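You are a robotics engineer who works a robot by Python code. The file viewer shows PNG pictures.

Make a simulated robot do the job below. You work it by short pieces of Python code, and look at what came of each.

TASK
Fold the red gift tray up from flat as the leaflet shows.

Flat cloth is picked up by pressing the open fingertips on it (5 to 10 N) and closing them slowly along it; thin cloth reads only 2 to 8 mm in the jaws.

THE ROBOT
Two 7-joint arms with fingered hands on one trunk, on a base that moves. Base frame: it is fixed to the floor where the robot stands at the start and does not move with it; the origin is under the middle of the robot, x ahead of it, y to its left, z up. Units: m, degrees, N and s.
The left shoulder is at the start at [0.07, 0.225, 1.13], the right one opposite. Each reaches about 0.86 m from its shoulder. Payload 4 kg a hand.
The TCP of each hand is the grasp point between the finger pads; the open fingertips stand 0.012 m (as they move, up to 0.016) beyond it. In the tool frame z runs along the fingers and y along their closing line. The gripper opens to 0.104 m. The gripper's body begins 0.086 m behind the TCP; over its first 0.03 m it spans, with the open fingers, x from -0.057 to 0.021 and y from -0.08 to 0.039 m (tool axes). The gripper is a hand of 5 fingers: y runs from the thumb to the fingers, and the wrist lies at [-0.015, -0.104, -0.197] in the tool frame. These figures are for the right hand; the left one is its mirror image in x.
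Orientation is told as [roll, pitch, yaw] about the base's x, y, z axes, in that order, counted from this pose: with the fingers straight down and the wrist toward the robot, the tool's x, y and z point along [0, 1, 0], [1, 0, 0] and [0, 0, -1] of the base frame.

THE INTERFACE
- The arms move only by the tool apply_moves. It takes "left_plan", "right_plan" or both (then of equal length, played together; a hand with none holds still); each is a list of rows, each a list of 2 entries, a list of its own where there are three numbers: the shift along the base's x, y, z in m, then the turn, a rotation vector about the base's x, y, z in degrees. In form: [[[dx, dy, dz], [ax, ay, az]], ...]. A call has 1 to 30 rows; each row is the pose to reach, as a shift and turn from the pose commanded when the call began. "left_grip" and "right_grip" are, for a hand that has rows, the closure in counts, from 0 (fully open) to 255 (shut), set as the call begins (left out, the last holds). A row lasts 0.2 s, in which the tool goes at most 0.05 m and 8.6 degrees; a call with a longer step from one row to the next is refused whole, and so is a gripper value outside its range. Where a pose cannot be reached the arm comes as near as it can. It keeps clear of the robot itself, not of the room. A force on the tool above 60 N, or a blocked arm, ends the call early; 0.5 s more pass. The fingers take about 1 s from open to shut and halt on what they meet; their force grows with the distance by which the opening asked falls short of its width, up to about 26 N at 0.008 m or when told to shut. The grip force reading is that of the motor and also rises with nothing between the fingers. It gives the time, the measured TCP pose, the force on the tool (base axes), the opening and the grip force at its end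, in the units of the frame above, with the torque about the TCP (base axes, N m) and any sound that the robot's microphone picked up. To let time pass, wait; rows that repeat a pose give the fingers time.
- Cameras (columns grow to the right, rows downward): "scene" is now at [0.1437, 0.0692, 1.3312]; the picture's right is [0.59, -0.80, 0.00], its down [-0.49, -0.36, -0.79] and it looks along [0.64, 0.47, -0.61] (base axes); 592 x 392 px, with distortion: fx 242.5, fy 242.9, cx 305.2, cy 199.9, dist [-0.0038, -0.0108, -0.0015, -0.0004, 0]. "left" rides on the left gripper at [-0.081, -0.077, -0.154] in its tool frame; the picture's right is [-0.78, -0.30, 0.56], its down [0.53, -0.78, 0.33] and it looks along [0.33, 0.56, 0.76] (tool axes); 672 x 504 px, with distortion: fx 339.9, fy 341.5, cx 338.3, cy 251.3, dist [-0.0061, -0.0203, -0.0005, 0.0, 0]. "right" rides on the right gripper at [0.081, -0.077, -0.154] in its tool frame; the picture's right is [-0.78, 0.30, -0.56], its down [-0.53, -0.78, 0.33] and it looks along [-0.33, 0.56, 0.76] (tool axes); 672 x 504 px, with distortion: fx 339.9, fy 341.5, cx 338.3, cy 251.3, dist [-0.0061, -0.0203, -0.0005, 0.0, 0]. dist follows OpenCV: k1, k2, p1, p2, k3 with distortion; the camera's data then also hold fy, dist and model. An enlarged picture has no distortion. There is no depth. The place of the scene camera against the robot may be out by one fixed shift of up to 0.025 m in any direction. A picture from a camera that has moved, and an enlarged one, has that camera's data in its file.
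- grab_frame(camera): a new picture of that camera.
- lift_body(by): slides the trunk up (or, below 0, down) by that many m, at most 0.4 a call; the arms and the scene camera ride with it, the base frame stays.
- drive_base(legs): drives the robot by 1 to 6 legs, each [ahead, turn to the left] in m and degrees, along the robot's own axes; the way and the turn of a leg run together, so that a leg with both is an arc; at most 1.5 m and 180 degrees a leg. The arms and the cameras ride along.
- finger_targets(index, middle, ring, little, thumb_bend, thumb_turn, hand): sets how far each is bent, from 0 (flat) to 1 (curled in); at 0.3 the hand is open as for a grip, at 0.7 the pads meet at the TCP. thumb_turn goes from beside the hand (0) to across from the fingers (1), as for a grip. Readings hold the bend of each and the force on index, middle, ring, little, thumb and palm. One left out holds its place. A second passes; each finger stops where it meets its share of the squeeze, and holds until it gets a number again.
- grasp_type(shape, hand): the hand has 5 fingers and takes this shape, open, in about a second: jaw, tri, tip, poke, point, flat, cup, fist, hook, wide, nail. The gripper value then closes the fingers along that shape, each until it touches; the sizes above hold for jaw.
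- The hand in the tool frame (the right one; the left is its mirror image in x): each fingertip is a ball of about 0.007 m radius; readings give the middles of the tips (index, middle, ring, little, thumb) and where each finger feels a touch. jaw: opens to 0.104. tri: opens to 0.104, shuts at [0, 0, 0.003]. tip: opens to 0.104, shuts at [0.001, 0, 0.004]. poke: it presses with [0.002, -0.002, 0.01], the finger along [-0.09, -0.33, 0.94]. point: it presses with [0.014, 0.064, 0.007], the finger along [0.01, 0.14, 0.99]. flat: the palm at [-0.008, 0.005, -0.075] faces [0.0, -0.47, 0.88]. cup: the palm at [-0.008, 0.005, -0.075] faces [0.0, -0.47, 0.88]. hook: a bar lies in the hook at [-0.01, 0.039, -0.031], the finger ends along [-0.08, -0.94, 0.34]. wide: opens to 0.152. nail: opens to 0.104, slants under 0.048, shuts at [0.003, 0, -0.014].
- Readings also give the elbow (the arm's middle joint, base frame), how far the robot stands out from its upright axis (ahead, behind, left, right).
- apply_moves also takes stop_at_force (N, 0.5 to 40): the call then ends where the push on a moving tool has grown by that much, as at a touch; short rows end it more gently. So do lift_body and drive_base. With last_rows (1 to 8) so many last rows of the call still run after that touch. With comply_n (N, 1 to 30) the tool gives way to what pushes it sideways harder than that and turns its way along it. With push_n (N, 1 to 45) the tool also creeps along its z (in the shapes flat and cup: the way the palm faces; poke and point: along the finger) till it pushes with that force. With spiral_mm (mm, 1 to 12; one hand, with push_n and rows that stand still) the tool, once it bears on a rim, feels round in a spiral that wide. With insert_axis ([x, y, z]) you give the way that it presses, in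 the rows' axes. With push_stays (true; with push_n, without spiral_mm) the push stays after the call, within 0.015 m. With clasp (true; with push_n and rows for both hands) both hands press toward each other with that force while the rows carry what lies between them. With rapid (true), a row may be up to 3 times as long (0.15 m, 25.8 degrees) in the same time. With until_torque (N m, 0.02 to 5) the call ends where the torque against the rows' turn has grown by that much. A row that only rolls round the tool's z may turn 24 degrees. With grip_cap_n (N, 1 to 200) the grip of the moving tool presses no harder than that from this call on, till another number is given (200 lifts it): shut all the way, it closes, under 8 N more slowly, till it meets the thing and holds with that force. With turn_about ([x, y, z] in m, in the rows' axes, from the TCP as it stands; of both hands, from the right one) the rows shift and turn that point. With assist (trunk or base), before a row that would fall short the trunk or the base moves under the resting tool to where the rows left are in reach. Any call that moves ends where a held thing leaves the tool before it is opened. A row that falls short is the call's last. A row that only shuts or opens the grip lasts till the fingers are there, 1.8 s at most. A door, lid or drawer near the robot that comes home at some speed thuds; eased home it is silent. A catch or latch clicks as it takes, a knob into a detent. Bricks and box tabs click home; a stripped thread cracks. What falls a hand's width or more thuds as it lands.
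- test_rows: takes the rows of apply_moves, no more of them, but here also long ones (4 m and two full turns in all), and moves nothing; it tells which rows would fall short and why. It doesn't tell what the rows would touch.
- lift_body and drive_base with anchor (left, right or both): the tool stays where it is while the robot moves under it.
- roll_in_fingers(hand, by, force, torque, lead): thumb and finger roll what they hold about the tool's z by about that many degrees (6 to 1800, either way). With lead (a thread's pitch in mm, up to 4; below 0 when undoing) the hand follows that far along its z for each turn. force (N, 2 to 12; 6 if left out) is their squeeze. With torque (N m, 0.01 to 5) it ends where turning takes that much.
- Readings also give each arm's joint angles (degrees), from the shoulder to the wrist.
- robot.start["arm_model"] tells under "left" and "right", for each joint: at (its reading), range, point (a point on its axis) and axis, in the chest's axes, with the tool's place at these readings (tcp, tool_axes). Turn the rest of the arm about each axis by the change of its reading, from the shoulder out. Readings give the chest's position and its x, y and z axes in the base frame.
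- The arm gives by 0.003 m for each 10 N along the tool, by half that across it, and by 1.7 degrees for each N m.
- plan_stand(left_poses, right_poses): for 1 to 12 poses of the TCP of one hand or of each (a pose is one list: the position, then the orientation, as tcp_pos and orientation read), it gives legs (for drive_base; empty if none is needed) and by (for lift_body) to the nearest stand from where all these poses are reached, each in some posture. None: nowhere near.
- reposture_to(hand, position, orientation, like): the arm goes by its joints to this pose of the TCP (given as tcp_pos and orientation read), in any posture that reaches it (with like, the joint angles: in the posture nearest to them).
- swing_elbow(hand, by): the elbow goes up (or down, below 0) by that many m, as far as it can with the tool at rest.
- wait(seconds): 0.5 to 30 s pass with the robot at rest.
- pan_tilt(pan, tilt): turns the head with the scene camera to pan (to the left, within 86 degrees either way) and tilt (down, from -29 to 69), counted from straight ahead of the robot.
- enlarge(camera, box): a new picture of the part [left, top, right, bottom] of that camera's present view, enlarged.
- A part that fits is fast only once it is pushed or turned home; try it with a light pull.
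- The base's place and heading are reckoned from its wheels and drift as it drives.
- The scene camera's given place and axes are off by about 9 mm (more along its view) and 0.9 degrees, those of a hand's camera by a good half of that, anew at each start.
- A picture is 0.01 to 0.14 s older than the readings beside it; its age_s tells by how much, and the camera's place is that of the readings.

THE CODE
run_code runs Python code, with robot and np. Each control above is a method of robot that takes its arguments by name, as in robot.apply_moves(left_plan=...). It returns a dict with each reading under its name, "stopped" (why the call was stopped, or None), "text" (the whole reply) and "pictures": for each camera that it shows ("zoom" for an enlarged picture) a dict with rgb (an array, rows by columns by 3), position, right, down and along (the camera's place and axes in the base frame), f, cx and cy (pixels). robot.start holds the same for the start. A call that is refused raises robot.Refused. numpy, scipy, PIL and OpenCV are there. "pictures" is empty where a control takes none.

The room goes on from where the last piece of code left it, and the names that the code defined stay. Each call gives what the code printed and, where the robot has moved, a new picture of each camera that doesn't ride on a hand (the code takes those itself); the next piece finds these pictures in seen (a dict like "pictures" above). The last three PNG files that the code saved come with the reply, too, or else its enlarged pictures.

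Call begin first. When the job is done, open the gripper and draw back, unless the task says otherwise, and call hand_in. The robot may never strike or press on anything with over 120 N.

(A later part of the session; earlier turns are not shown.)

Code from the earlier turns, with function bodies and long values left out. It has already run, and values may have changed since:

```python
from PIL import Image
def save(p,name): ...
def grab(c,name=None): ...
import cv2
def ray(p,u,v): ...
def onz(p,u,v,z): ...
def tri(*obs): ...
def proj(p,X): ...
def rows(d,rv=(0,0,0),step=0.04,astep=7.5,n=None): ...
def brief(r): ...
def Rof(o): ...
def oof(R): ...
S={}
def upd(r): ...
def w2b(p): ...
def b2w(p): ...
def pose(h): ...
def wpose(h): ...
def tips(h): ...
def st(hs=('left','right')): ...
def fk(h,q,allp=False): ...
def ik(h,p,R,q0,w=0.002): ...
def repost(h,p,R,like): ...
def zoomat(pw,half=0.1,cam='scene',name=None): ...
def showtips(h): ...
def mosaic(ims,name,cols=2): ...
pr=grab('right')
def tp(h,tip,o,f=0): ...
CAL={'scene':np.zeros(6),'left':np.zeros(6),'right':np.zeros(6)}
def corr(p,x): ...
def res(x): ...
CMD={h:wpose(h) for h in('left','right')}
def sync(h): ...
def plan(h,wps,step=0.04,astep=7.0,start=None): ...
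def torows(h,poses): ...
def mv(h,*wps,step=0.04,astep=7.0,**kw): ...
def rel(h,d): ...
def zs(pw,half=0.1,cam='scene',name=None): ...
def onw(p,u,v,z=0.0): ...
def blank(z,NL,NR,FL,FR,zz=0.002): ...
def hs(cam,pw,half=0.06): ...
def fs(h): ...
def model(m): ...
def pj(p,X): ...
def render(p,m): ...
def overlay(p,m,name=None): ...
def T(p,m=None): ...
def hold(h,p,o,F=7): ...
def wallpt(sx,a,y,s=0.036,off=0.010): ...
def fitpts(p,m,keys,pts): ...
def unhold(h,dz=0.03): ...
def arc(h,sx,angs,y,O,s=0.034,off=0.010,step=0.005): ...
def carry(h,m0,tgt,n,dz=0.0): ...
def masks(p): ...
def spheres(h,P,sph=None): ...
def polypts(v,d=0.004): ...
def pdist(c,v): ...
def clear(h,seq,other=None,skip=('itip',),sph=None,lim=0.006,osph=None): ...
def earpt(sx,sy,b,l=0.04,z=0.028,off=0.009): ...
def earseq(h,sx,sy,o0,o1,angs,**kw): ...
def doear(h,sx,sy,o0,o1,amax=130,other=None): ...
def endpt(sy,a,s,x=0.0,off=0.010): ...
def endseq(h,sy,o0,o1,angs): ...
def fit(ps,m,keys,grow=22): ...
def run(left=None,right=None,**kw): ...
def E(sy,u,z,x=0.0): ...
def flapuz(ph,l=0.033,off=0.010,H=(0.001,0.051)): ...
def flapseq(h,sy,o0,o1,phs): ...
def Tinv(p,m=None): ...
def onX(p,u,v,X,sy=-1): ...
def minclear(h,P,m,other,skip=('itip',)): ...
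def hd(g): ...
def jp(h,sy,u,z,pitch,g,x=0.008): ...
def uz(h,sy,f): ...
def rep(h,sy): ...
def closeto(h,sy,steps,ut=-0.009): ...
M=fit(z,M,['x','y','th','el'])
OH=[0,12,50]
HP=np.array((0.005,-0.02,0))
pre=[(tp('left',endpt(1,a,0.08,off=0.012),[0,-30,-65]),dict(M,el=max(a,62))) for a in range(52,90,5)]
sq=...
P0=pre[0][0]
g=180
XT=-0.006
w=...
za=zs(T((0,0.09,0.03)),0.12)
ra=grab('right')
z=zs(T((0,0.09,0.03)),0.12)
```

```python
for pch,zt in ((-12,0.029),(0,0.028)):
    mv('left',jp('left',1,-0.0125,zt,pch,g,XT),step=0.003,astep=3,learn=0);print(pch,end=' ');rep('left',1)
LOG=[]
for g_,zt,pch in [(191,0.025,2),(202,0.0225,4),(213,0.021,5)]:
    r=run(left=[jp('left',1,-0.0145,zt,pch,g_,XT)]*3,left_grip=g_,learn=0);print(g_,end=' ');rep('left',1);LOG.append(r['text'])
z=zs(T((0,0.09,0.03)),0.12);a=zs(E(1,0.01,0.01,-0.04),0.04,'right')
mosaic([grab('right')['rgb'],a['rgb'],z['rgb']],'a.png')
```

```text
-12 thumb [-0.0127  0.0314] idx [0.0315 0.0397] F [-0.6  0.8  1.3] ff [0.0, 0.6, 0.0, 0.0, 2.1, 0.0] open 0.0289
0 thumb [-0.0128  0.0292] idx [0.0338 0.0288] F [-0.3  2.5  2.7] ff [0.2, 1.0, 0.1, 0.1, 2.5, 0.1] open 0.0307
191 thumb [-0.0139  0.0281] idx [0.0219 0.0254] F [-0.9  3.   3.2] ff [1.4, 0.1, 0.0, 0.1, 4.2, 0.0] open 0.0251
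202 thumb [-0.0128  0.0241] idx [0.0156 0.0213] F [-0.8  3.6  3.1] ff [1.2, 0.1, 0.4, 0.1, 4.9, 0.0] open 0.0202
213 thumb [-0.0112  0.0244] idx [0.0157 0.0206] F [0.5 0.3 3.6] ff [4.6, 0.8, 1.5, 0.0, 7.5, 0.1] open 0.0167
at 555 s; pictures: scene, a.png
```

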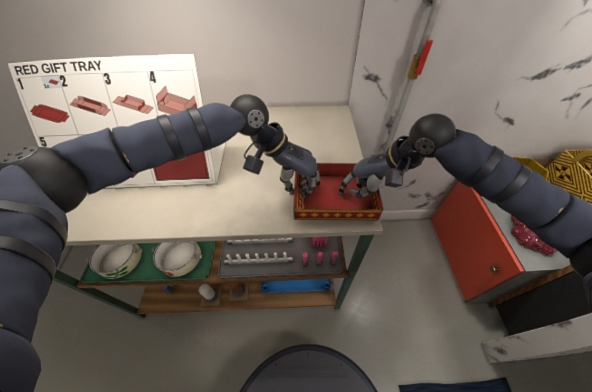

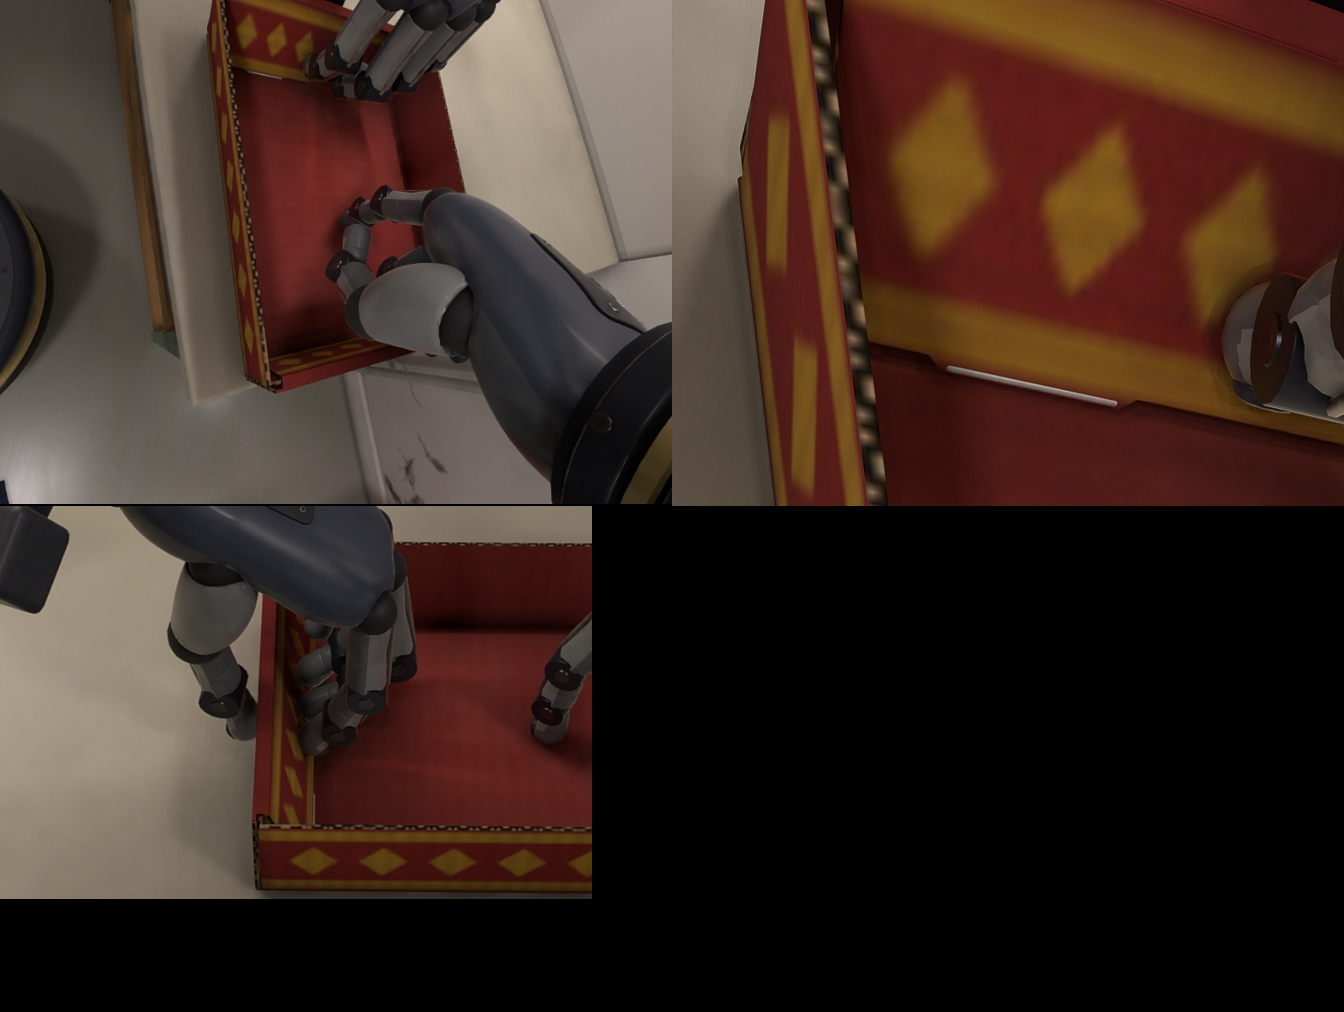

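```python
r=run(left=[jp('left',1,-0.0135,0.024,5,222,XT)]*3,left_grip=224,learn=0);rep('left',1);LOG.append(r['text'])
r=run(left=[jp('left',1,-0.0135,0.024,5,233,XT)]*10,left_grip=255,learn=0);rep('left',1);LOG.append(r['text'])
r=upd(robot.wait(seconds=0.5));LOG.append(r['text']);rep('left',1)
print([[l for l in t.split('\n') if 'click' in l or 'sound' in l or 'heard' in l] for t in LOG])
z=zs(T((0,0.09,0.03)),0.12);a=zs(E(1,0.01,0.01,-0.04),0.04,'right')
mosaic([grab('right')['rgb'],a['rgb'],z['rgb']],'a.png')
```

```text
thumb [-0.0139  0.0249] idx [0.0127 0.0208] F [ 0.4  0.1 -0.4] ff [3.1, 0.8, 1.1, 0.0, 5.5, 0.0] open 0.016
thumb [-0.0093  0.0262] idx [0.0061 0.0223] F [0.  2.2 0. ] ff [11.6, 4.8, 1.0, 0.2, 19.5, 0.1] open 0.0071
thumb [-0.0092  0.0262] idx [0.0062 0.0223] F [-0.6  2.7 -0.8] ff [11.6, 4.8, 1.0, 0.1, 19.8, 0.1] open 0.0071
[[], [], [], [], [], []]
at 560 s; pictures: scene, a.png
```

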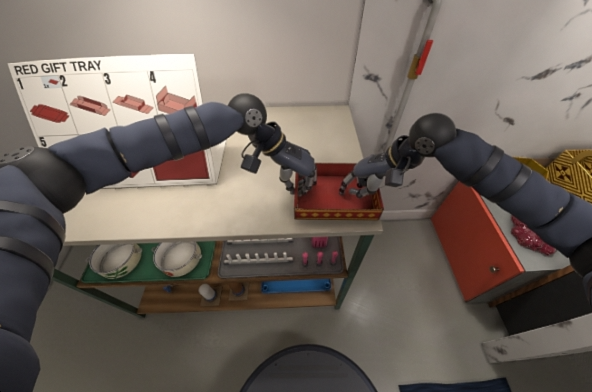

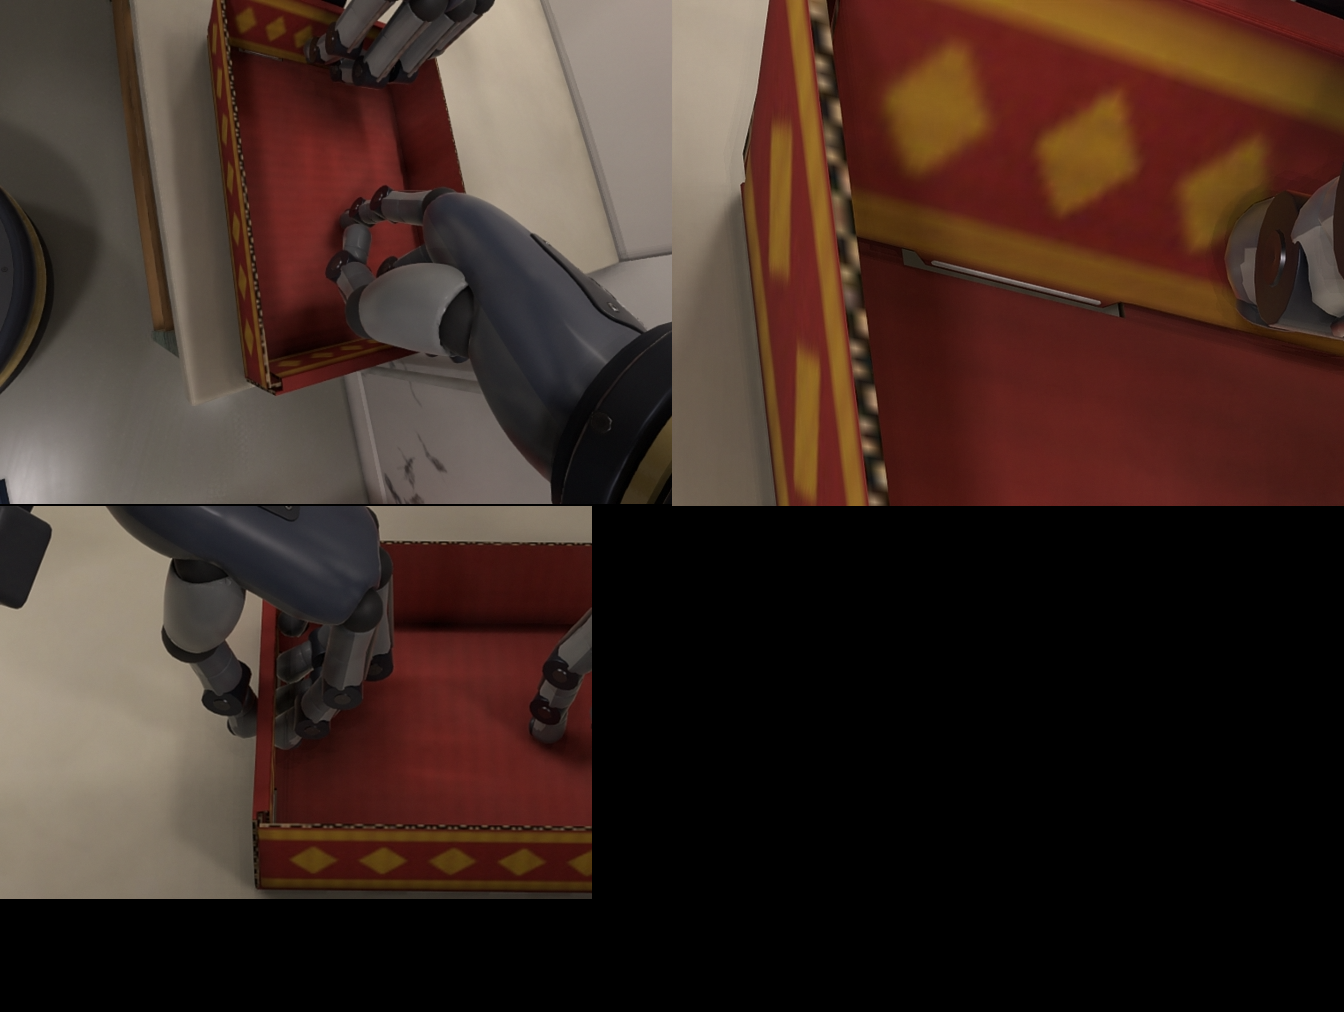

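```python
r=run(left=[CMD['left']]*5,left_grip=170,learn=0);rep('left',1)
mv('left',rel('left',(0,0,0.08)),step=0.015,learn=0.5)
mv('left',(np.array([-0.21,0.14,0.14]),Rof([0,0,-60])),learn=0.5)
upd(robot.wait(seconds=1))
a=zs(E(1,0.006,0.004,-0.038),0.03,'right');b=zs(E(1,0.006,0.004,0.038),0.03,'right');c_=zs(E(1,0.0,0.02,0),0.09,'right')
z=zs(T((0,0.0,0.02)),0.15)
mosaic([a['rgb'],b['rgb'],c_['rgb'],z['rgb']],'a.png')
```

```text
thumb [-0.0274  0.0266] idx [0.0217 0.0214] F [ 0.  -0.3  0.1] ff [0.0, 0.1, 0.0, 0.1, 0.0, 0.1] open 0.0342
at 567 s; pictures: scene, a.png
```

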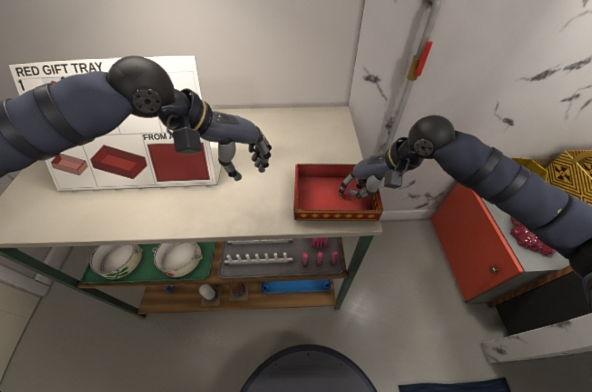

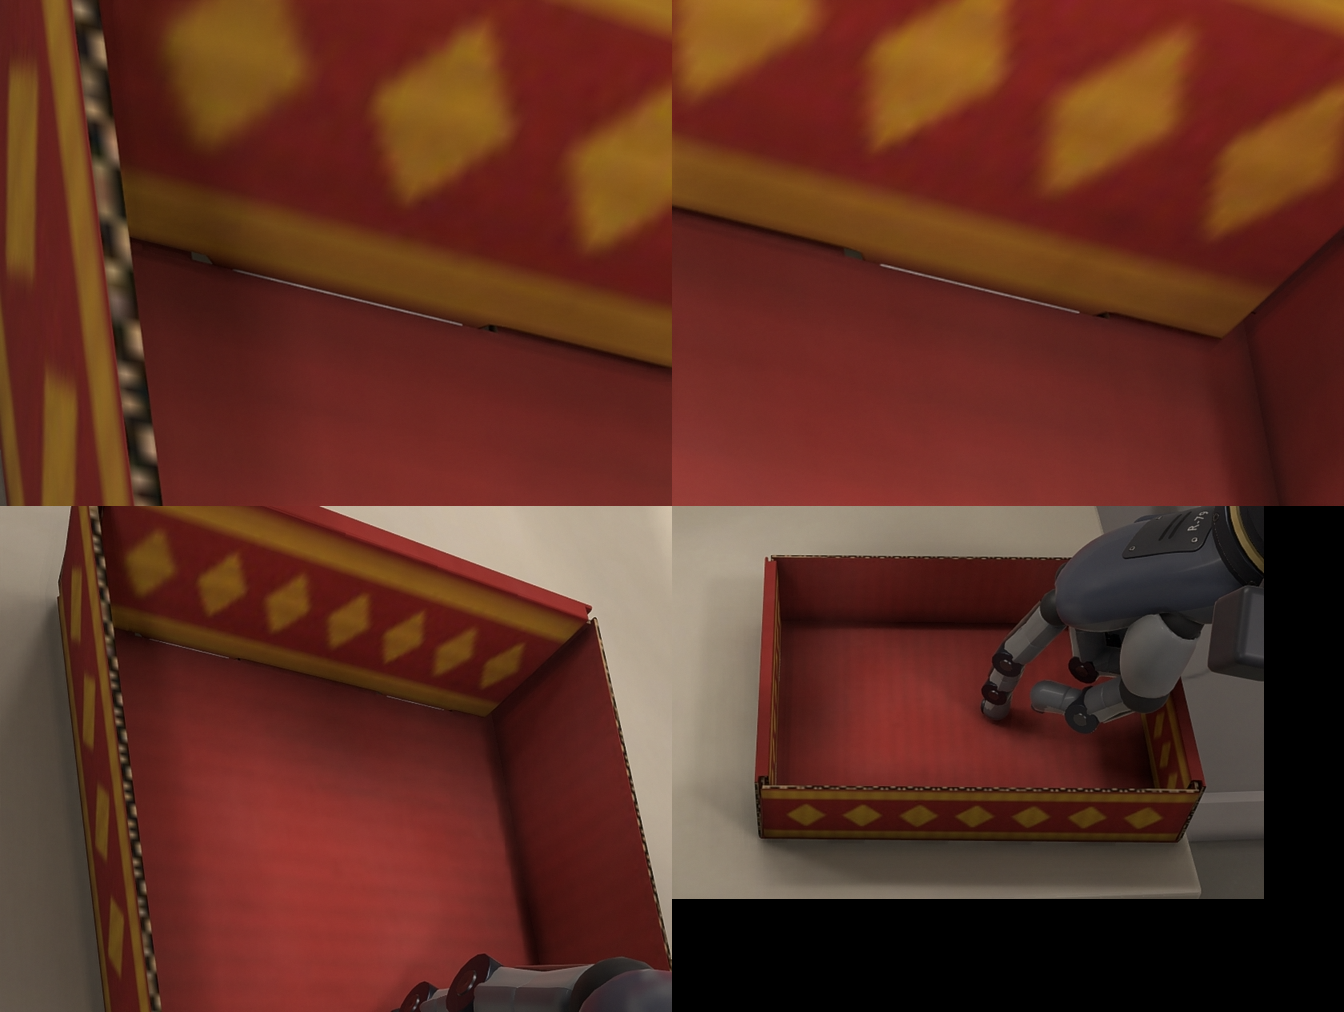

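```python
mv('left',(np.array([-0.30,0.16,0.18]),Rof([0,0,-50])),learn=0.5)
sync('right');run(right=[CMD['right']]*6,push_n=3.5);st(['right'])
P=plan('right',[rel('right',(0.165,0.066,0))],0.007)
run(right=P,test=True)
run(right=P,push_n=3.5);st(['right'])
z=zs((-0.03,0.0,0.02),0.2);M.update(x=-0.025,y=0.008,el=90,fl=180,enl=90,efl=90);M=fit(z,M,['x','y','th'],40);overlay(z,M,'a.png');
```

```text
stopped: None clock 569.3 sound []
right tcp [-0.2039 -0.1256  0.0192] ori [ 0.  11.4 50.1] F [0.7 1.  4.8] ff [4.0, 0.0, 0.1, 0.0, 0.1, 0.0] J [54.5, 41.6, -58.2, 104.3, 66.2, -76.2, 0.2]
   tips idx [-0.1758 -0.0699  0.0068] mid [-0.1945 -0.1287  0.0765] th [-0.1949 -0.0866  0.0399] bend [0.29, 1.0, 1.0, 1.0, 0.98, 0.87]
every row is in reach
right fingertips at the last pose, as now bent (base frame): [[0.661, 0.533, 0.805], [0.66, 0.472, 0.875], [0.673, 0.464, 0.881], [0.685, 0.46, 0.885], [0.647, 0.512, 0.838]]
stopped: None clock 575.2 sound []
right tcp [-0.0391 -0.0608  0.0203] ori [ 0.2 11.7 50.3] F [-1.   0.6  2.2] ff [2.6, 0.1, 0.1, 0.0, 0.0, 0.0] J [68.8, 12.2, -59.2, 52.2, 66.8, -72.6, -21.2]
   tips idx [-0.0094 -0.0028  0.0083] mid [-0.0293 -0.0637  0.0775] th [-0.0301 -0.0217  0.0408] bend [0.27, 1.0, 1.0, 1.0, 0.98, 0.87]
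{'x': -0.018, 'y': 0.0148, 'th': -0.5} 3700
at 575 s; pictures: scene, a.png
```

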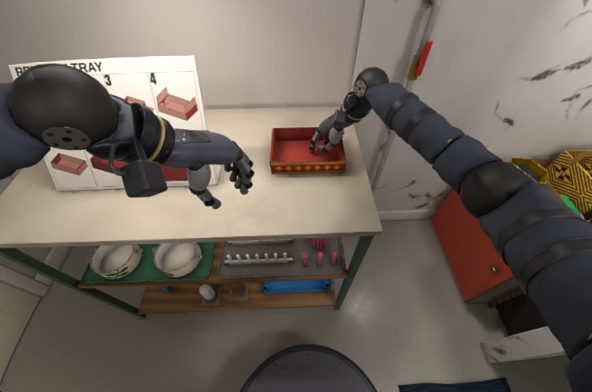

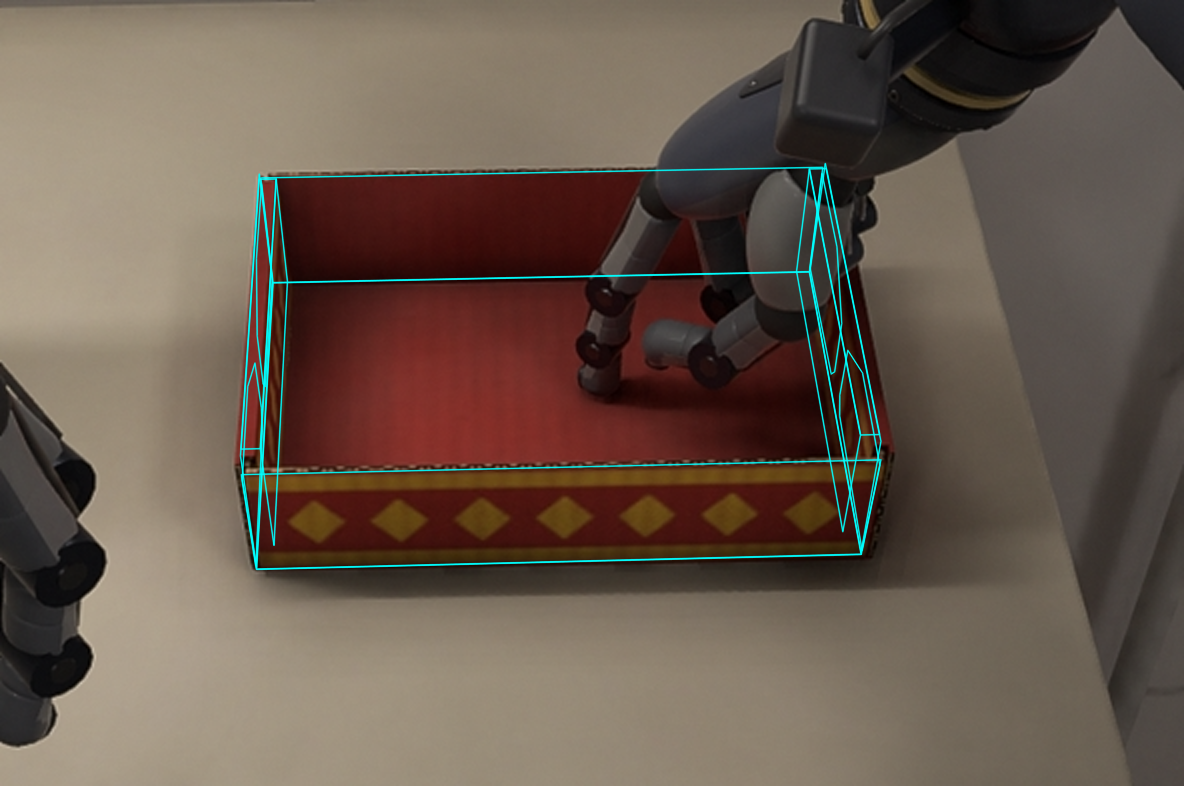

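```python
unhold('right',0.11)
# right camera nearly straight above the tray
def campose(h,cam,R):
    return (np.array(cam)-R@np.array([0.081 if h=='right' else -0.081,-0.077,-0.154]),R)
Rv=Rof([0,20,50]);P=campose('right',T((-0.045,-0.02,0.30)),Rv);print(P[0],Rv@[-0.33,0.56,0.76])
run(right=plan('right',[P]),test=True)
mv('right',P);upd(robot.wait(seconds=3))
pr=grab('right');zt=zs(T((0,0,0.03)),0.16,'right')
mosaic([pr['rgb'],zt['rgb']],'a.png')
```

```text
[ 0.0115 -0.0418  0.129 ] [ 0.424  -0.0081 -0.9057]
right hand would fall short: row 2 (row 2: the arm is stretched; short by 0.015 m and 2.0 degrees; no clear posture reaches the last pose from here; it does with the base 0.1 m ahead and 0.0 to the left; it does with the tool turned by [27.0, -12.0, 0.0] degrees about the base axes; with assist the robot looks for a place from which the rows are in reach)
right fingertips at the last pose, as now bent (base frame): [[0.703, 0.563, 0.907], [0.707, 0.512, 0.984], [0.72, 0.504, 0.99], [0.732, 0.501, 0.995], [0.691, 0.546, 0.943]]
   >> ['right hand out of reach, approached as far as the arm can: row 2 (row 2: the arm is stretched; short by 0.016 m and 2.0 degrees)']
STOPPED None
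Traceback (most recent call last):
  File "code97", line 8, in <module>
    mv('right',P);upd(robot.wait(seconds=3))
    ~~^^^^^^^^^^^
  File "code21", line 53, in mv
    def mv(h,*wps,step=0.04,astep=7.0,**kw): return run(**{h:plan(h,list(wps),step,astep)},**kw)
                                                    ~~~^^^^^^^^^^^^^^^^^^^^^^^^^^^^^^^^^^^^^^^^^
  File "code72", line 5, in run
    if r is not None and 'stop_at_force' not in kw and (r['stopped'] or 'out of reach' in r['text']): raise RuntimeError('move fell short: '+str(r['stopped']))
                                                                                                      ^^^^^^^^^^^^^^^^^^^^^^^^^^^^^^^^^^^^^^^^^^^^^^^^^^^^^^^^^
RuntimeError: move fell short: None
at 578 s; pictures: scene
```

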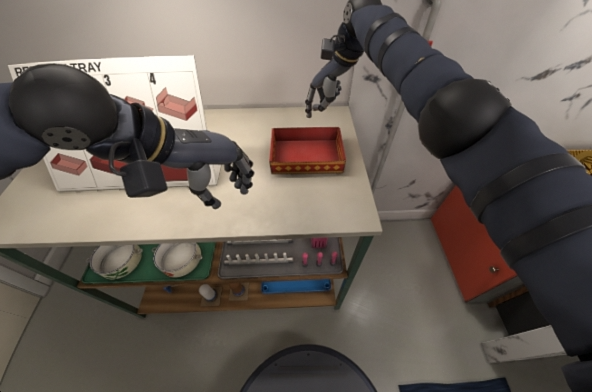

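```python
pr=grab('right');zt=zs(T((0,0,0.03)),0.16,'right')
sync('right');mv('right',(np.array([-0.22,-0.24,0.16]),Rof([0,0,50])),learn=0.5)
mv('left',(np.array([-0.10,0.07,0.13]),Rof([0,0,-50])),learn=0.5)
a=zs(E(-1,0.006,0.004,-0.038),0.035,'left');b=zs(E(-1,0.006,0.004,0.038),0.035,'left')
mosaic([pr['rgb'],zt['rgb'],a['rgb'],b['rgb']],'a.png')
```

```text
at 584 s; pictures: scene, a.png
```

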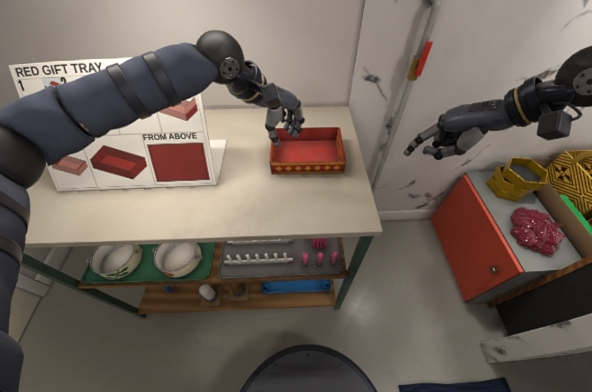

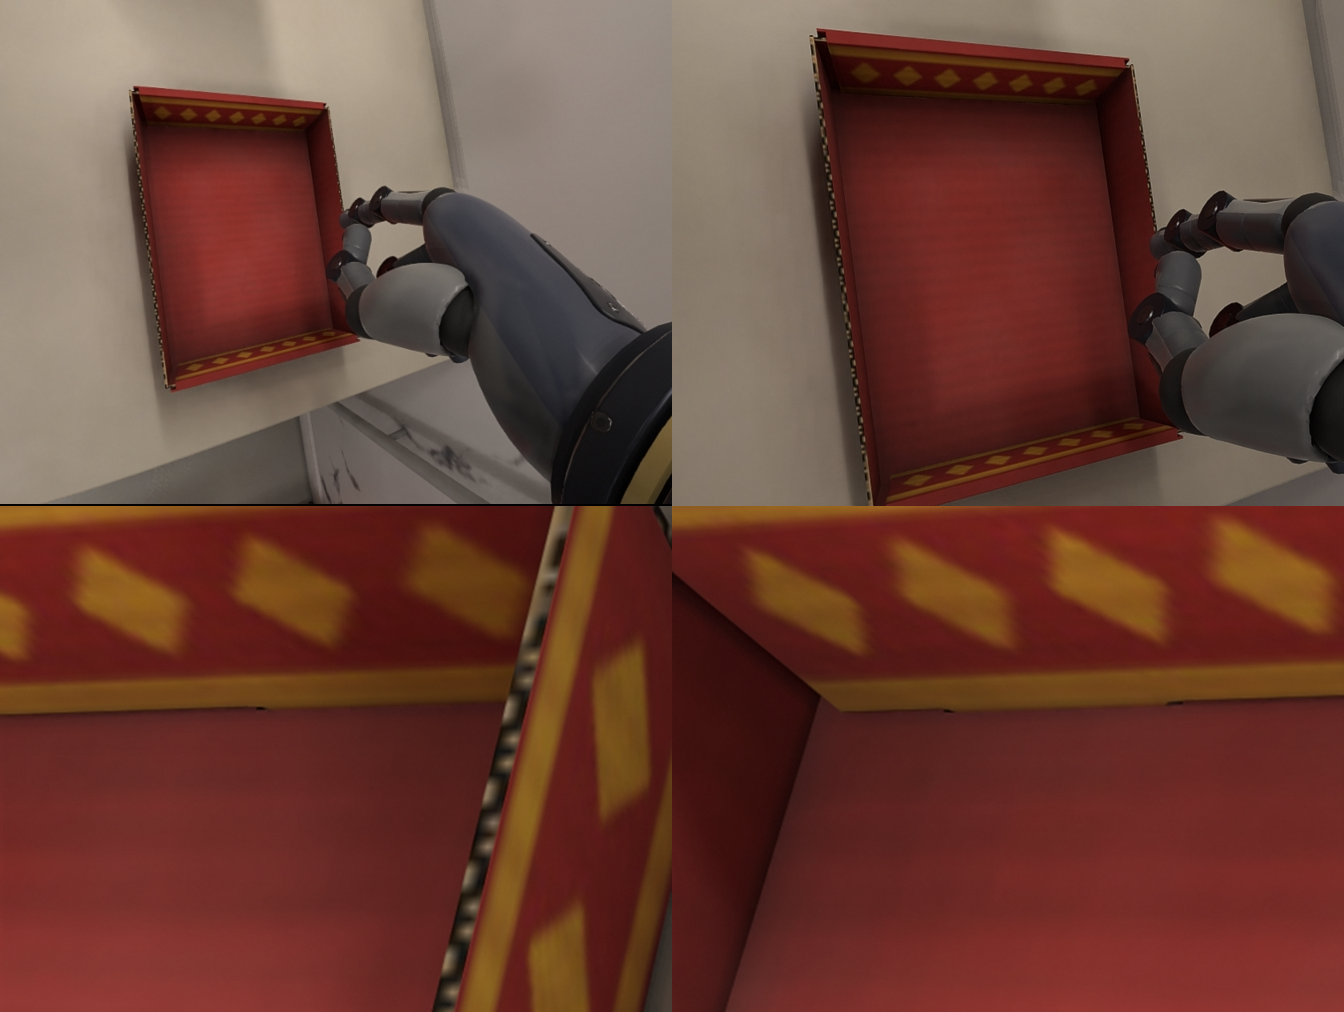

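```python
run(left=plan('left',[(np.array([-0.32,0.24,0.22]),Rof([0,0,-30]))]),right=plan('right',[(np.array([-0.32,-0.24,0.22]),Rof([0,0,30]))]),learn=0.5)
upd(robot.grasp_type(shape='jaw',hand='right'));upd(robot.grasp_type(shape='jaw',hand='left'))
r=upd(robot.wait(seconds=15));print(S['left_opening'],S['right_opening'])
z=zs(T((0,0,0.025)),0.14);Image.fromarray(cv2.resize(z['rgb'],None,fx=2,fy=2,interpolation=cv2.INTER_CUBIC)).save('a.png')
pS=corr(grab('scene'),CAL['scene'])
```

```text
0.0985 0.1016
at 603 s; pictures: scene, a.png
```

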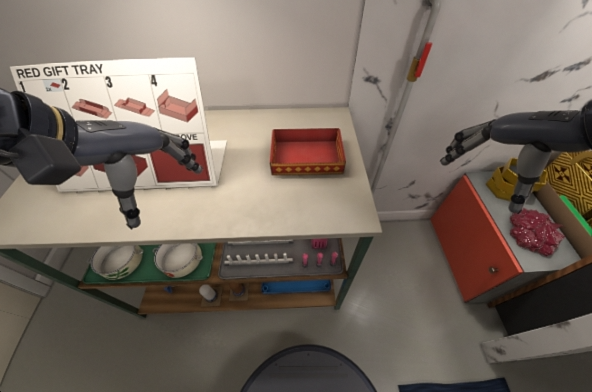

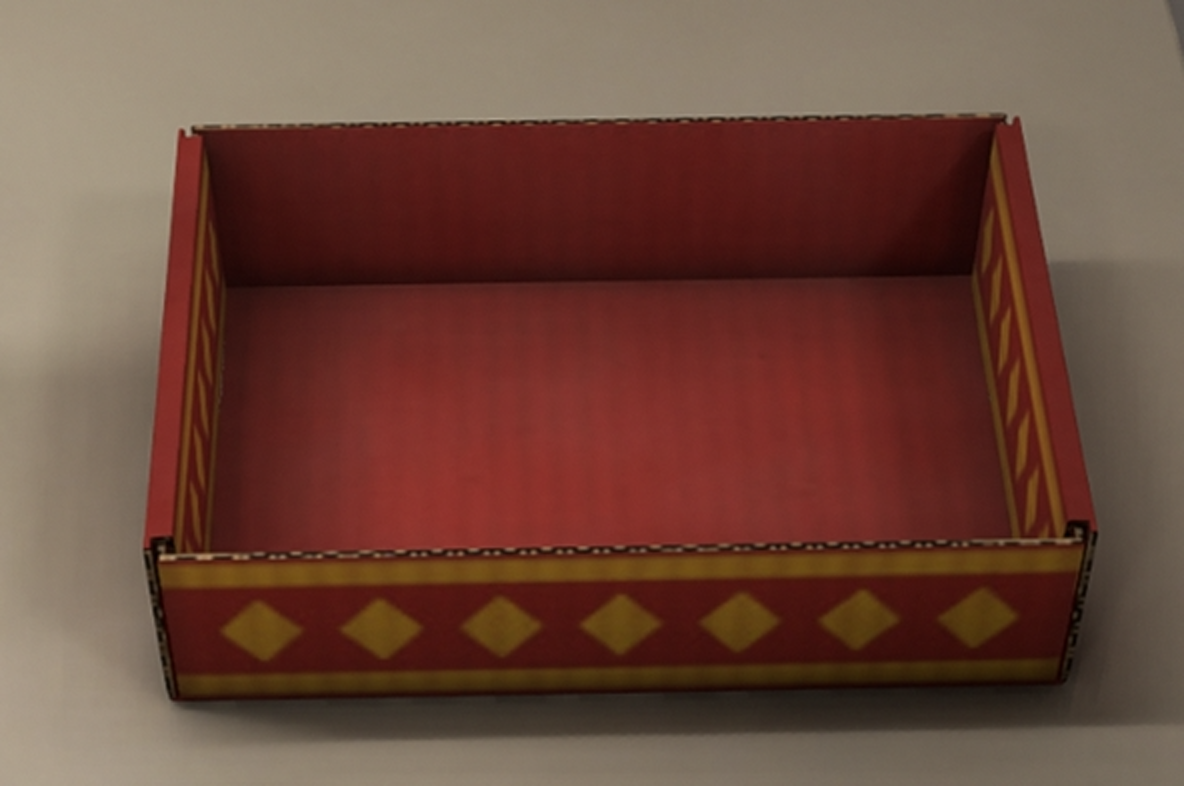

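```python
f=lambda u,v,zz: Tinv(onw(z,u/2-.25,v/2-.25,zz))
for n,a in dict(nearTopL=(160,561,.047),nearTopR=(1082,545,.047),farTopL=(192,126,.047),farTopR=(1006,114,.047),nearBotL=(177,700,0),nearBotR=(1062,683,0),farInL=(228,286,.002),farInR=(972,275,.002),
  endTopNL=(144,549,.05),endTopFL=(180,129,.05),endTopNR=(1098,530,.05),endTopFR=(1019,117,.05),endBotNL=(169,698,.001),endBotNR=(1073,681,.001)).items(): print(n,f(*a))
print(onw(pS,216,186),onw(pS,228,141))
```

```text
nearTopL [-0.0741  0.0978  0.047 ]
nearTopR [-0.0758 -0.1004  0.047 ]
farTopL [0.0758 0.0966 0.047 ]
farTopR [ 0.0744 -0.1027  0.047 ]
nearBotL [-0.0708  0.099   0.    ]
nearBotR [-0.0723 -0.1028  0.    ]
farInL [0.0706 0.0916 0.002 ]
farInR [ 0.0688 -0.0986  0.002 ]
endTopNL [-0.0735  0.1009  0.05  ]
endTopFL [0.0706 0.099  0.05  ]
endTopNR [-0.0744 -0.1037  0.05  ]
endTopFR [ 0.0691 -0.1049  0.05  ]
endBotNL [-0.071   0.1007  0.001 ]
endBotNR [-0.0727 -0.1052  0.001 ]
[-0.1215  0.2657  0.    ] [0.0661 0.2597 0.    ]
at 603 s; pictures: none, as the robot has not moved
```

Request:
hand_in()

```text
Handed in.
```

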